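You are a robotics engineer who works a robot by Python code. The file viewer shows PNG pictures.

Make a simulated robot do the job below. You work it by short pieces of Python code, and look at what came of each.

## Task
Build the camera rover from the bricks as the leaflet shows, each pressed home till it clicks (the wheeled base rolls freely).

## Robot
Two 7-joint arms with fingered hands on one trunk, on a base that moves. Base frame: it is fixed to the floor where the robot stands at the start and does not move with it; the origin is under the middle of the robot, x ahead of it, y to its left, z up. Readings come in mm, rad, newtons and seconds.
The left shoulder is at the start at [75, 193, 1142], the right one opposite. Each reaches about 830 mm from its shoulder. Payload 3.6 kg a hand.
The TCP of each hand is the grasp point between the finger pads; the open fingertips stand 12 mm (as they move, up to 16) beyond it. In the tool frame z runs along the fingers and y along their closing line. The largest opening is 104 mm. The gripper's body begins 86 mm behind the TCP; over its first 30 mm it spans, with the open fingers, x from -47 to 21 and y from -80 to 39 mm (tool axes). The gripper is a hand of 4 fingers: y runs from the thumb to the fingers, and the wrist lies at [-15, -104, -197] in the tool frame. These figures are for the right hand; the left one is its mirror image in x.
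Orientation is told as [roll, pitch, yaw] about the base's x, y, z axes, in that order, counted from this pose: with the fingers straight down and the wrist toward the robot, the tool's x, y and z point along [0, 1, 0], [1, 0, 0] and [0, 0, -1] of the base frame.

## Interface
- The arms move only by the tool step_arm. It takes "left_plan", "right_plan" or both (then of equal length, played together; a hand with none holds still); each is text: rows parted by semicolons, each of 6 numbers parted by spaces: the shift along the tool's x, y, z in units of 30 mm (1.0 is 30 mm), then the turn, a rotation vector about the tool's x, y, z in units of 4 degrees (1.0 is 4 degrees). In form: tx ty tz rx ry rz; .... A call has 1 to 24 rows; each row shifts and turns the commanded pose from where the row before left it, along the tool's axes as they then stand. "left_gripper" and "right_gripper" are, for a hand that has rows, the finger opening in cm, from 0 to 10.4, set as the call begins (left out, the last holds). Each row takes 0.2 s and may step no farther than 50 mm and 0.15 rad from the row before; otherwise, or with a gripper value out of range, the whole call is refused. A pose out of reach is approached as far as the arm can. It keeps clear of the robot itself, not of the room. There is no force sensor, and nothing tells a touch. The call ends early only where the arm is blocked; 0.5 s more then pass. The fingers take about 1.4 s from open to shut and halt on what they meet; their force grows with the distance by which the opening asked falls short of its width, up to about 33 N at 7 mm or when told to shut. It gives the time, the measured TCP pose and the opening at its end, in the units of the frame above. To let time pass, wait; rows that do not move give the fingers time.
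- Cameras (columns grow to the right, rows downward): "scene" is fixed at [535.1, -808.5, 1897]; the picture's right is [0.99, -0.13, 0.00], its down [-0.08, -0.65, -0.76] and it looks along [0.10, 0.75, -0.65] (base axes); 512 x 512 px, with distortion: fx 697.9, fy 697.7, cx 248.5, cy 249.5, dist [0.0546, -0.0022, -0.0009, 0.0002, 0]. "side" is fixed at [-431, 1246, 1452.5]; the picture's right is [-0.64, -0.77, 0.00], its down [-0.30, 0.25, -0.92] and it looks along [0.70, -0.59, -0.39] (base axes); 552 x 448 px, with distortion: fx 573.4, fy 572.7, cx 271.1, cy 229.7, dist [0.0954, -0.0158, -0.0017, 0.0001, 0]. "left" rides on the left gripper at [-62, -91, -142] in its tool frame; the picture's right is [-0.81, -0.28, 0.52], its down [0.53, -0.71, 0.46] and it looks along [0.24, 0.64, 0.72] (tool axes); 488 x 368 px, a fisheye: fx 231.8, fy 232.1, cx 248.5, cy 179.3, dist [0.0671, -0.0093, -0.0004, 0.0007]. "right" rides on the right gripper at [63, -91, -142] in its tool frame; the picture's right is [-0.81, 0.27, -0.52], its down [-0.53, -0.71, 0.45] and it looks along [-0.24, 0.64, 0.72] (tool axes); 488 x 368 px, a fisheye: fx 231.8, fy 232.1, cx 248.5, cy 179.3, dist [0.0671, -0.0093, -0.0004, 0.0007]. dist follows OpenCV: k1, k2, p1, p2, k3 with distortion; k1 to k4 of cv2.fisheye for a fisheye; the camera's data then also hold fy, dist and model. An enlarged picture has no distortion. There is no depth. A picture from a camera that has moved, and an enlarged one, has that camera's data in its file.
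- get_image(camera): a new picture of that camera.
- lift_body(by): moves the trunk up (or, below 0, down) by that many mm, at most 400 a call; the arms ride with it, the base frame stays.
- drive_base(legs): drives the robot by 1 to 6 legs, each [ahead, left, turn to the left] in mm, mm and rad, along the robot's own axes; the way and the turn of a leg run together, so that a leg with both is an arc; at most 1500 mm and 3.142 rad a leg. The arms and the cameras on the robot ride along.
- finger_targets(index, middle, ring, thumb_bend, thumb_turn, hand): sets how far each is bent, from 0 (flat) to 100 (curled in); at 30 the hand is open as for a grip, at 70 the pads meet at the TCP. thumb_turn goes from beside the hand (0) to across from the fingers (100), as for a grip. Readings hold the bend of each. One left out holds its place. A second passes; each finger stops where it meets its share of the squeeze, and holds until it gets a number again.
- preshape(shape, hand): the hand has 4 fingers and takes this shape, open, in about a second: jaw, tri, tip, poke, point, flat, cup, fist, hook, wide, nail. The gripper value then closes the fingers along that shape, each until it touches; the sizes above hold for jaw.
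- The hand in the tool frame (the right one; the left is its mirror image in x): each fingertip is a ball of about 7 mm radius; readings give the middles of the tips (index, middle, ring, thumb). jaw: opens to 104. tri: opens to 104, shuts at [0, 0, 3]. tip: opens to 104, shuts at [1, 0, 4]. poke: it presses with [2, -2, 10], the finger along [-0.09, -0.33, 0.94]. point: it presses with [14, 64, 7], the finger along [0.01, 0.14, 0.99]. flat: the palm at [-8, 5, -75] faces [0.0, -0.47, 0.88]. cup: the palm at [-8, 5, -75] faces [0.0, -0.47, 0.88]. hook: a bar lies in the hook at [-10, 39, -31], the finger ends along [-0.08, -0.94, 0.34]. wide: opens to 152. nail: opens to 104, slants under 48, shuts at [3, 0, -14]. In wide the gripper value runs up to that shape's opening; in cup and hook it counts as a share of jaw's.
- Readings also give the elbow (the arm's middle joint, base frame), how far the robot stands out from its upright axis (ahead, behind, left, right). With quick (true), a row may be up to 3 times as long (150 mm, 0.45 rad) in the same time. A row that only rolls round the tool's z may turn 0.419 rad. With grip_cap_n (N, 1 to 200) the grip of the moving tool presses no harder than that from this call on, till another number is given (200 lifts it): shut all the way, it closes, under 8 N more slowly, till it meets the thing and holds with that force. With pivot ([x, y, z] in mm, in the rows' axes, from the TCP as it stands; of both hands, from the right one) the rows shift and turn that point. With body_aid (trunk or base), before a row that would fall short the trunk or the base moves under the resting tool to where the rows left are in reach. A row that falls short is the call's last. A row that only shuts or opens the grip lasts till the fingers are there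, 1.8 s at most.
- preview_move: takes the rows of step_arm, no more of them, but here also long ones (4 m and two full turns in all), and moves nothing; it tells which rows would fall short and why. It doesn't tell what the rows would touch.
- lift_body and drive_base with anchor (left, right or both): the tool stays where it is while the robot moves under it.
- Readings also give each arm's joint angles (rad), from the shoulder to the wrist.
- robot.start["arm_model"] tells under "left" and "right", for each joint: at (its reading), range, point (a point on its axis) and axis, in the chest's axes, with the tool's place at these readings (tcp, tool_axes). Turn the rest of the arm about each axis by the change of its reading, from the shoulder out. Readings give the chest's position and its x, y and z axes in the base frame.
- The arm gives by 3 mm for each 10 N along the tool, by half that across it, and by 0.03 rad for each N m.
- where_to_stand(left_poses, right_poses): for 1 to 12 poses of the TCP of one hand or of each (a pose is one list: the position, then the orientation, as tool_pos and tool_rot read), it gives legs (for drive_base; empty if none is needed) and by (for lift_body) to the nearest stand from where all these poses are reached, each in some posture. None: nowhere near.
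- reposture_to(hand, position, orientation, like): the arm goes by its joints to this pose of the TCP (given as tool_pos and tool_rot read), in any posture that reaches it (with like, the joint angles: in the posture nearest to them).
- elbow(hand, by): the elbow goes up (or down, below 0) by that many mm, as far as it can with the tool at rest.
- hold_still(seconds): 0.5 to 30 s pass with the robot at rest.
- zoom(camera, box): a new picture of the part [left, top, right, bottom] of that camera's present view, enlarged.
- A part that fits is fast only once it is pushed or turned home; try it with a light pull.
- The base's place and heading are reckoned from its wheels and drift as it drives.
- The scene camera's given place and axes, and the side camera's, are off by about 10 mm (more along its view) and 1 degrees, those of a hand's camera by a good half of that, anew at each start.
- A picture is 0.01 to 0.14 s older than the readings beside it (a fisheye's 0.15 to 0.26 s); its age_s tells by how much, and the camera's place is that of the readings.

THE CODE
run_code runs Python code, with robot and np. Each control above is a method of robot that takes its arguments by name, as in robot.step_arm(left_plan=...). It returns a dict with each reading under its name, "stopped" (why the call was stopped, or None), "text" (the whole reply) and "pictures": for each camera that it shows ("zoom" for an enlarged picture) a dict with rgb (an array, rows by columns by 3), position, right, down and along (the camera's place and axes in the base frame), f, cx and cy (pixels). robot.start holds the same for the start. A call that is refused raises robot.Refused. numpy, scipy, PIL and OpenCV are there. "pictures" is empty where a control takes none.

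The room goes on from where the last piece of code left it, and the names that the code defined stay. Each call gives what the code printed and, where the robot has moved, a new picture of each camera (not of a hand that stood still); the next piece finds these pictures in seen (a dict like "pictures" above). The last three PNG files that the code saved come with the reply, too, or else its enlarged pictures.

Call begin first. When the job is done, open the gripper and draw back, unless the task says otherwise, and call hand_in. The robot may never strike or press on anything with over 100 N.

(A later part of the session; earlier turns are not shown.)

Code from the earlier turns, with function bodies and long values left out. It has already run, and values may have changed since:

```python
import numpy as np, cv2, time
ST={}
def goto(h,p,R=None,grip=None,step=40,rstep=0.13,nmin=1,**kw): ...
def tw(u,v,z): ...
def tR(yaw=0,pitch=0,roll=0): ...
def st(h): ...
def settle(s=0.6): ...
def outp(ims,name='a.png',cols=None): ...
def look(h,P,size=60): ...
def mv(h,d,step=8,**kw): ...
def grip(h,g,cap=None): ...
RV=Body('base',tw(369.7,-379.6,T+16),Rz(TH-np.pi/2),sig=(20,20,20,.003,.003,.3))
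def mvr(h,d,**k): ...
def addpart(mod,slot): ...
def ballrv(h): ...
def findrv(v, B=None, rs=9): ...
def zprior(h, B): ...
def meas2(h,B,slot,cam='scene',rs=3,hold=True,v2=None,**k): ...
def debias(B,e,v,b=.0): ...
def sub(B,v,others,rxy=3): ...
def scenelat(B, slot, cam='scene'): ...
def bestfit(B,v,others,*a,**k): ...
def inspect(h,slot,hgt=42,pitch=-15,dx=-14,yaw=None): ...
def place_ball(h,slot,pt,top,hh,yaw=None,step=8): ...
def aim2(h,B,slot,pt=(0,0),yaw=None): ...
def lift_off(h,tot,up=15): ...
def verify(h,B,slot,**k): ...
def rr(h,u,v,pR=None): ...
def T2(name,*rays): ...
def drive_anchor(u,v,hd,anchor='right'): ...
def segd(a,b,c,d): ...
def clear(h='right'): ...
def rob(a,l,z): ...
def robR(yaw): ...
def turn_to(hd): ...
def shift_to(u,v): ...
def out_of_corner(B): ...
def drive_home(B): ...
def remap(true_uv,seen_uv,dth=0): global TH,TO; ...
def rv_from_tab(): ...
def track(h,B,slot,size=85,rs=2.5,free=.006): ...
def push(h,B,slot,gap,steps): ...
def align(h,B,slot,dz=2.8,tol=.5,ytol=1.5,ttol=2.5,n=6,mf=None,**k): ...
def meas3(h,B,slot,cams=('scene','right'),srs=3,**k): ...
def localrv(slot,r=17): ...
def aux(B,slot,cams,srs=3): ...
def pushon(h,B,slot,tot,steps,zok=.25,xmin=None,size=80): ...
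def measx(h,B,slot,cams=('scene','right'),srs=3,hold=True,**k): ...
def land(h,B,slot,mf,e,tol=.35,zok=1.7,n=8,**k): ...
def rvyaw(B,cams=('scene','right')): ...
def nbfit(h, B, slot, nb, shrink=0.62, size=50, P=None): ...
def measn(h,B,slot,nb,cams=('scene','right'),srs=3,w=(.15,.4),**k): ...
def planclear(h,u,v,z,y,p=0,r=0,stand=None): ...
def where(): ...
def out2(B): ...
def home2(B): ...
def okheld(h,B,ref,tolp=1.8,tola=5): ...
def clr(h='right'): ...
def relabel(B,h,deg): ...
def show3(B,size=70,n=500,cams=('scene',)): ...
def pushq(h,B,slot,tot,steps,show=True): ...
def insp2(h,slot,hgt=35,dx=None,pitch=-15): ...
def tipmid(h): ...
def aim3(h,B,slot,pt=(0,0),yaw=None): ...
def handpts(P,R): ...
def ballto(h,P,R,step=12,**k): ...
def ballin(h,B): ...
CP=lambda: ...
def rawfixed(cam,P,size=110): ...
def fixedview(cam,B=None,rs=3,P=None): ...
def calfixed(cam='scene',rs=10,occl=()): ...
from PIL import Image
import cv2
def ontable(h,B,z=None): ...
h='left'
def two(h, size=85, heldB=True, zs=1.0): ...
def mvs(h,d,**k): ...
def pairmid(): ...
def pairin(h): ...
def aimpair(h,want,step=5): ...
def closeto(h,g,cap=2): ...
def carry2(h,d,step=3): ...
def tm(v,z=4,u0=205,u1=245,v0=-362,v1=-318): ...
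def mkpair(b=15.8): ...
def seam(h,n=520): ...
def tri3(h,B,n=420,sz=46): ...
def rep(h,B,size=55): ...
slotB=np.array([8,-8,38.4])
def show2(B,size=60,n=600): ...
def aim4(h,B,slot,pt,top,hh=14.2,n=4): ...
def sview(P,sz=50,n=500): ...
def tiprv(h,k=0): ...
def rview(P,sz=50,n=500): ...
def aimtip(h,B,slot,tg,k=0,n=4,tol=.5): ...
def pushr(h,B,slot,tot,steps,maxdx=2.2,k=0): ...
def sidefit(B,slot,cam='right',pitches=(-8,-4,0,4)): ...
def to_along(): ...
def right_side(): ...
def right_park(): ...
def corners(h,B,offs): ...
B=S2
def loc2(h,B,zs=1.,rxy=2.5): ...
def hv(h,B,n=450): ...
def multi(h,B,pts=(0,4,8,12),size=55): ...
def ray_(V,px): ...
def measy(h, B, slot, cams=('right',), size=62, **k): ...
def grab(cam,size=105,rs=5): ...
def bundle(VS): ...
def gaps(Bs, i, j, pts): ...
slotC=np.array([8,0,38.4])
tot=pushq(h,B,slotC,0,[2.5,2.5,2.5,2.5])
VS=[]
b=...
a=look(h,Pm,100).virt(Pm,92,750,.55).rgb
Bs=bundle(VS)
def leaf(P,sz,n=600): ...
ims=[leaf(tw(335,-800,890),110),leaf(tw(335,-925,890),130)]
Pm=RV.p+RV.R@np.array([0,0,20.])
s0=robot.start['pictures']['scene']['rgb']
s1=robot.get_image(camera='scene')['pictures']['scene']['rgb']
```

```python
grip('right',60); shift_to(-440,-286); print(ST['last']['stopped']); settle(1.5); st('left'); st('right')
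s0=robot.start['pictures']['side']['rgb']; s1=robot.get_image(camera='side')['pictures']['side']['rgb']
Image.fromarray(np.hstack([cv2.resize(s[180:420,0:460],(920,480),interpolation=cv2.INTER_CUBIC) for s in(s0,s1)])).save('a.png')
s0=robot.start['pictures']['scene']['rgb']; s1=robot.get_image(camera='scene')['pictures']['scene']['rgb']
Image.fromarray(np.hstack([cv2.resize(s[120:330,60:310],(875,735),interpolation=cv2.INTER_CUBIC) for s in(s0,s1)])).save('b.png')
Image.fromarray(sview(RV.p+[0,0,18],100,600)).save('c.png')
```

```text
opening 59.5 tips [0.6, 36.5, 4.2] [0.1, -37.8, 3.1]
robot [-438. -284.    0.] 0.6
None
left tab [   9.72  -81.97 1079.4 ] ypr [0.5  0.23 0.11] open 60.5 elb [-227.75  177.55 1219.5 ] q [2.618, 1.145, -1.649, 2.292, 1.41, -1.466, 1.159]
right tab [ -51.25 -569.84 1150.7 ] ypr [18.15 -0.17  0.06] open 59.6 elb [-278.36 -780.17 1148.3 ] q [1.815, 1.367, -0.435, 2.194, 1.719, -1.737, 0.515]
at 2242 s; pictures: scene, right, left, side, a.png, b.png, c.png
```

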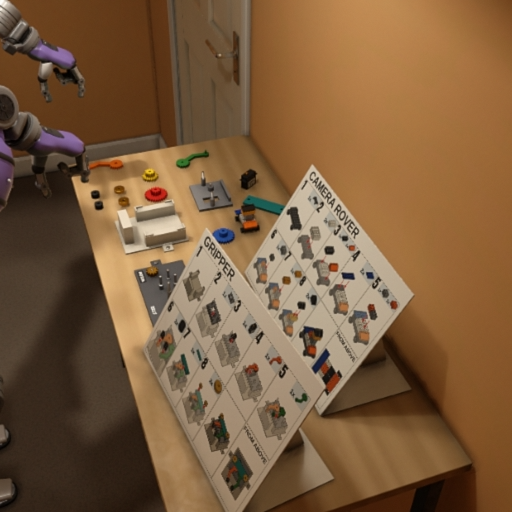

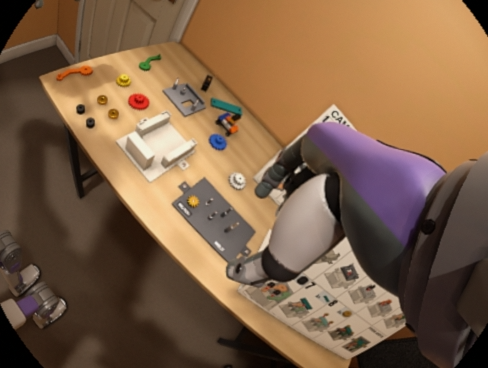

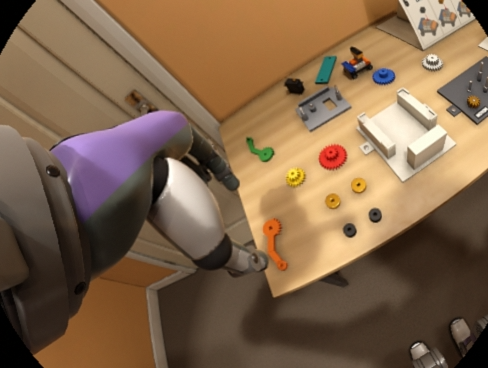

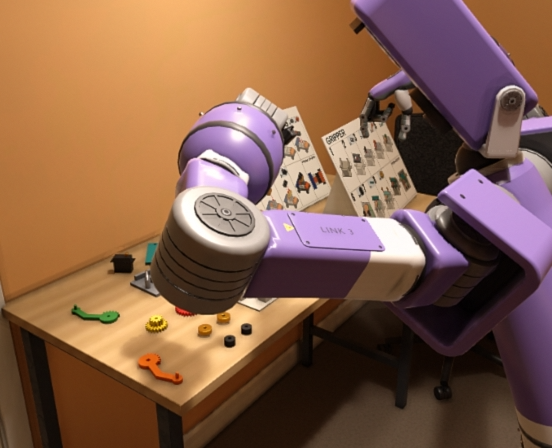

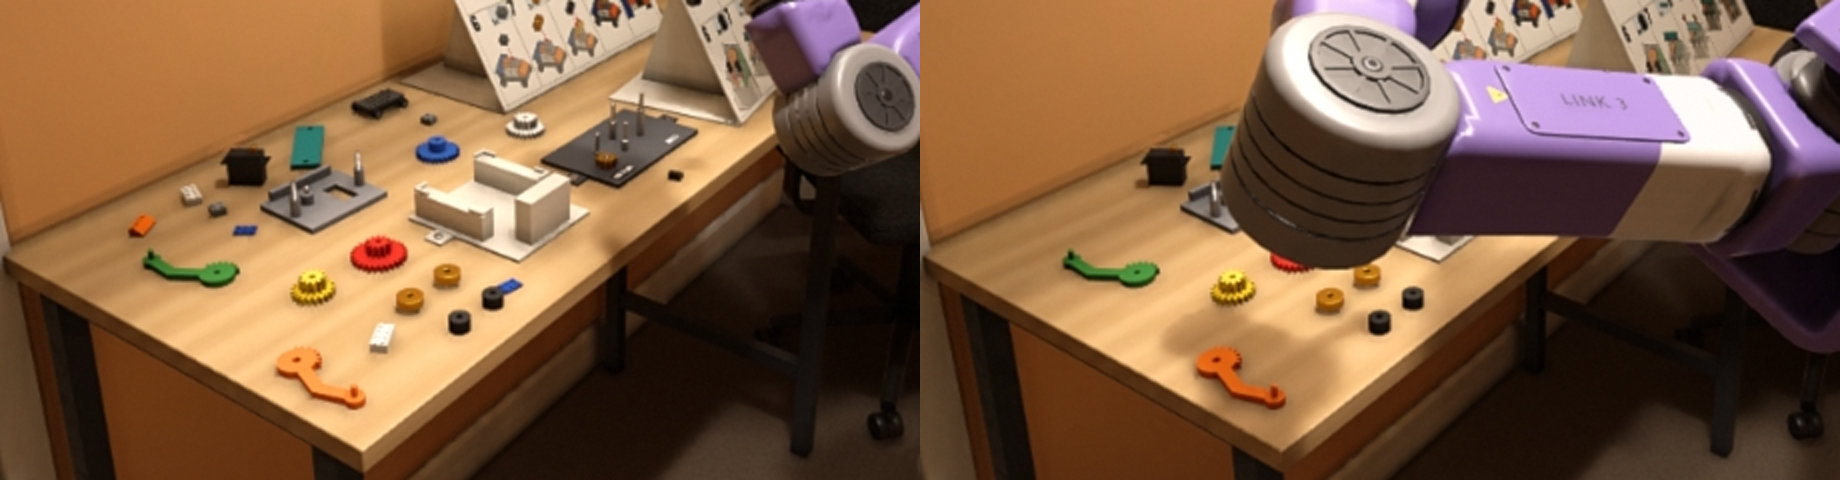

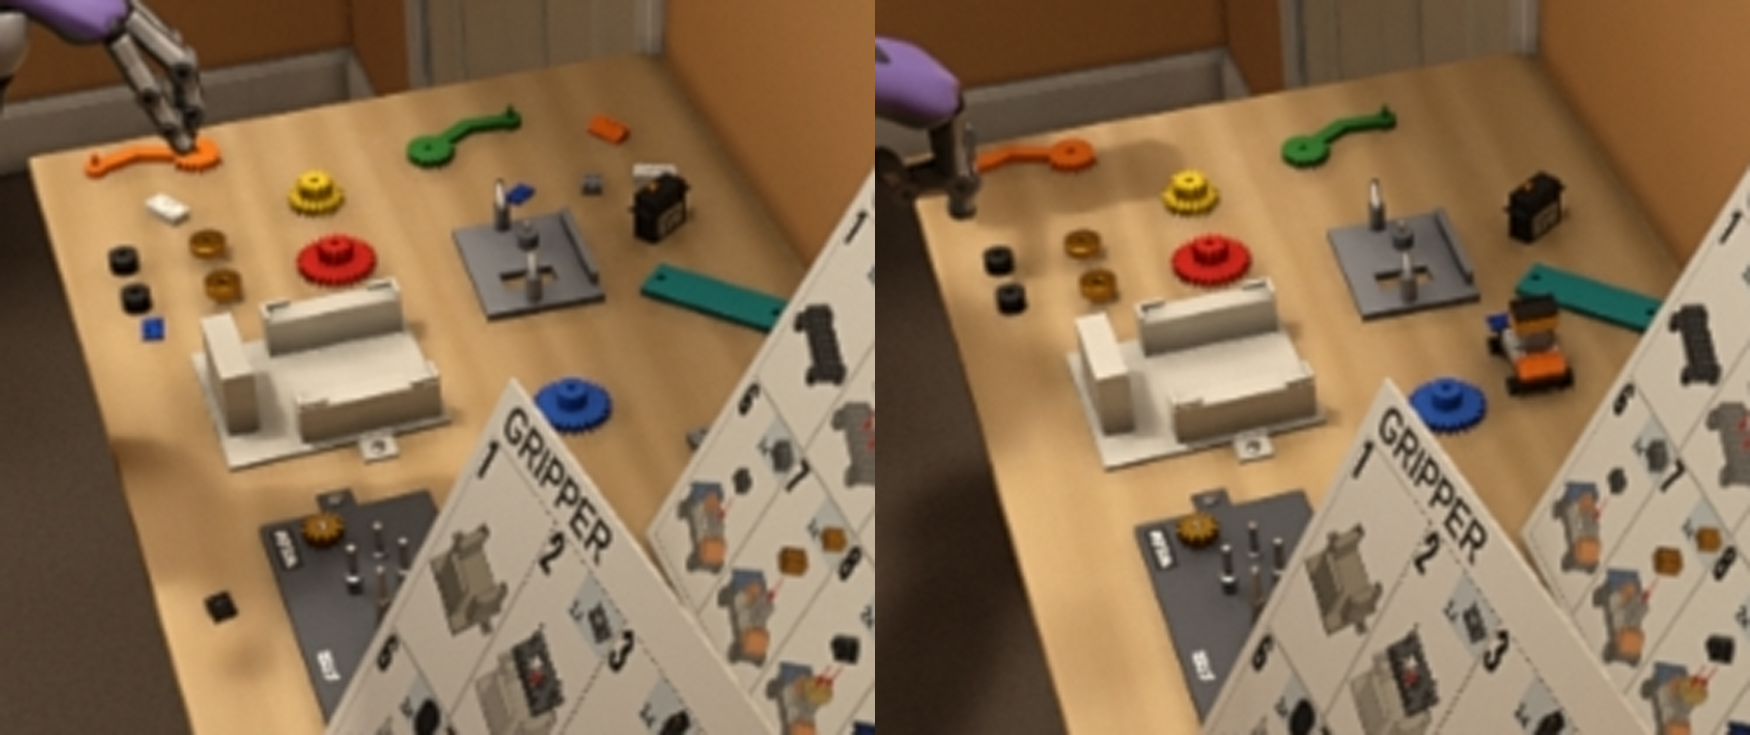

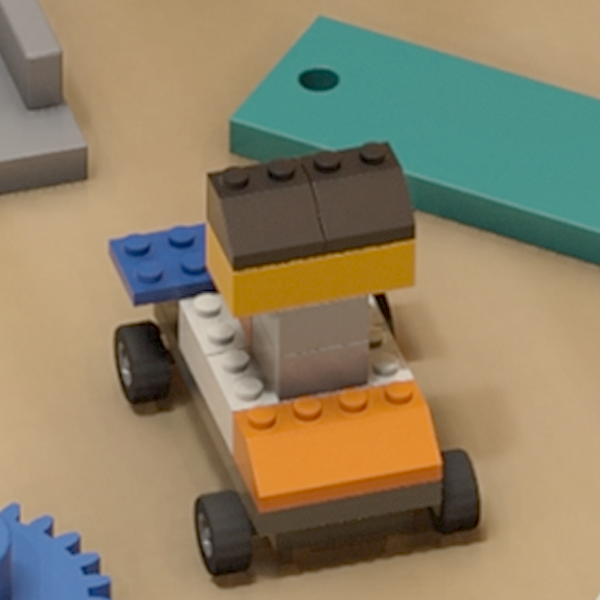

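```python
from PIL import Image
r1 = robot.get_image(camera="scene")
r2 = robot.get_image(camera="side")
print(r1["text"][:1500])
p = r1["pictures"]["scene"]
X = np.array([368,-396,780.0])
try:
    d = X-np.array(p["position"])
    u = p["cx"]+p["f"]*d@np.array(p["right"])/(d@np.array(p["along"]))
    v = p["cy"]+p["f"]*d@np.array(p["down"])/(d@np.array(p["along"]))
    print(u,v)
except Exception as e:
    print(e)
Image.fromarray(np.array(p["rgb"]).astype(np.uint8)).save("final_scene.png")
Image.fromarray(np.array(r2["pictures"]["side"]["rgb"]).astype(np.uint8)).save("final_side.png")
```

```text
taken
99.018072581804 654.2865071970987
at 2242 s; pictures: final_scene.png, final_side.png
```

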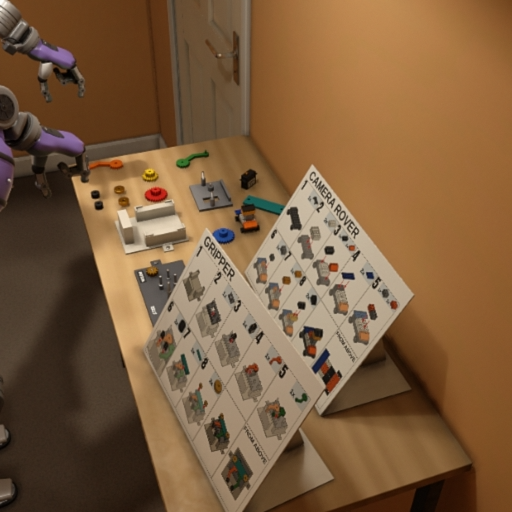

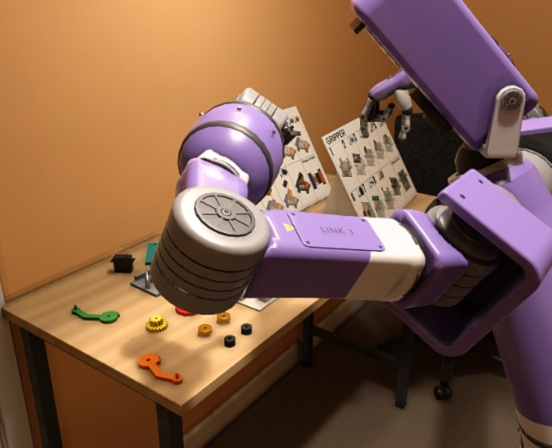

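```python
z = robot.zoom(camera="scene", box=[205,175,291,261])
print(z["text"][:300])
```

```text
5.95 times; it has an f, cx and cy of its own
at 2242 s; pictures: 4547_zoom.png
```

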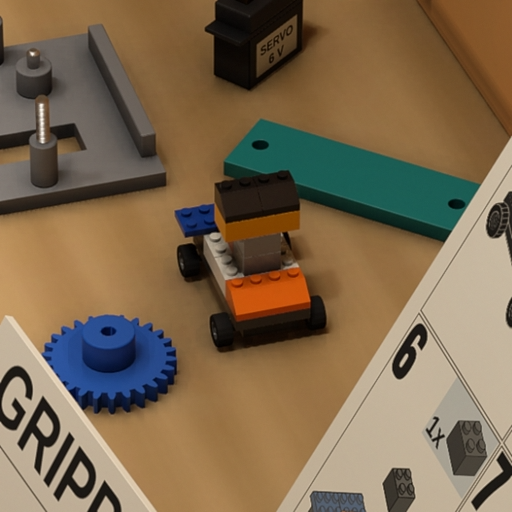

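Request:
hand_in()

```text
Handed in.
```

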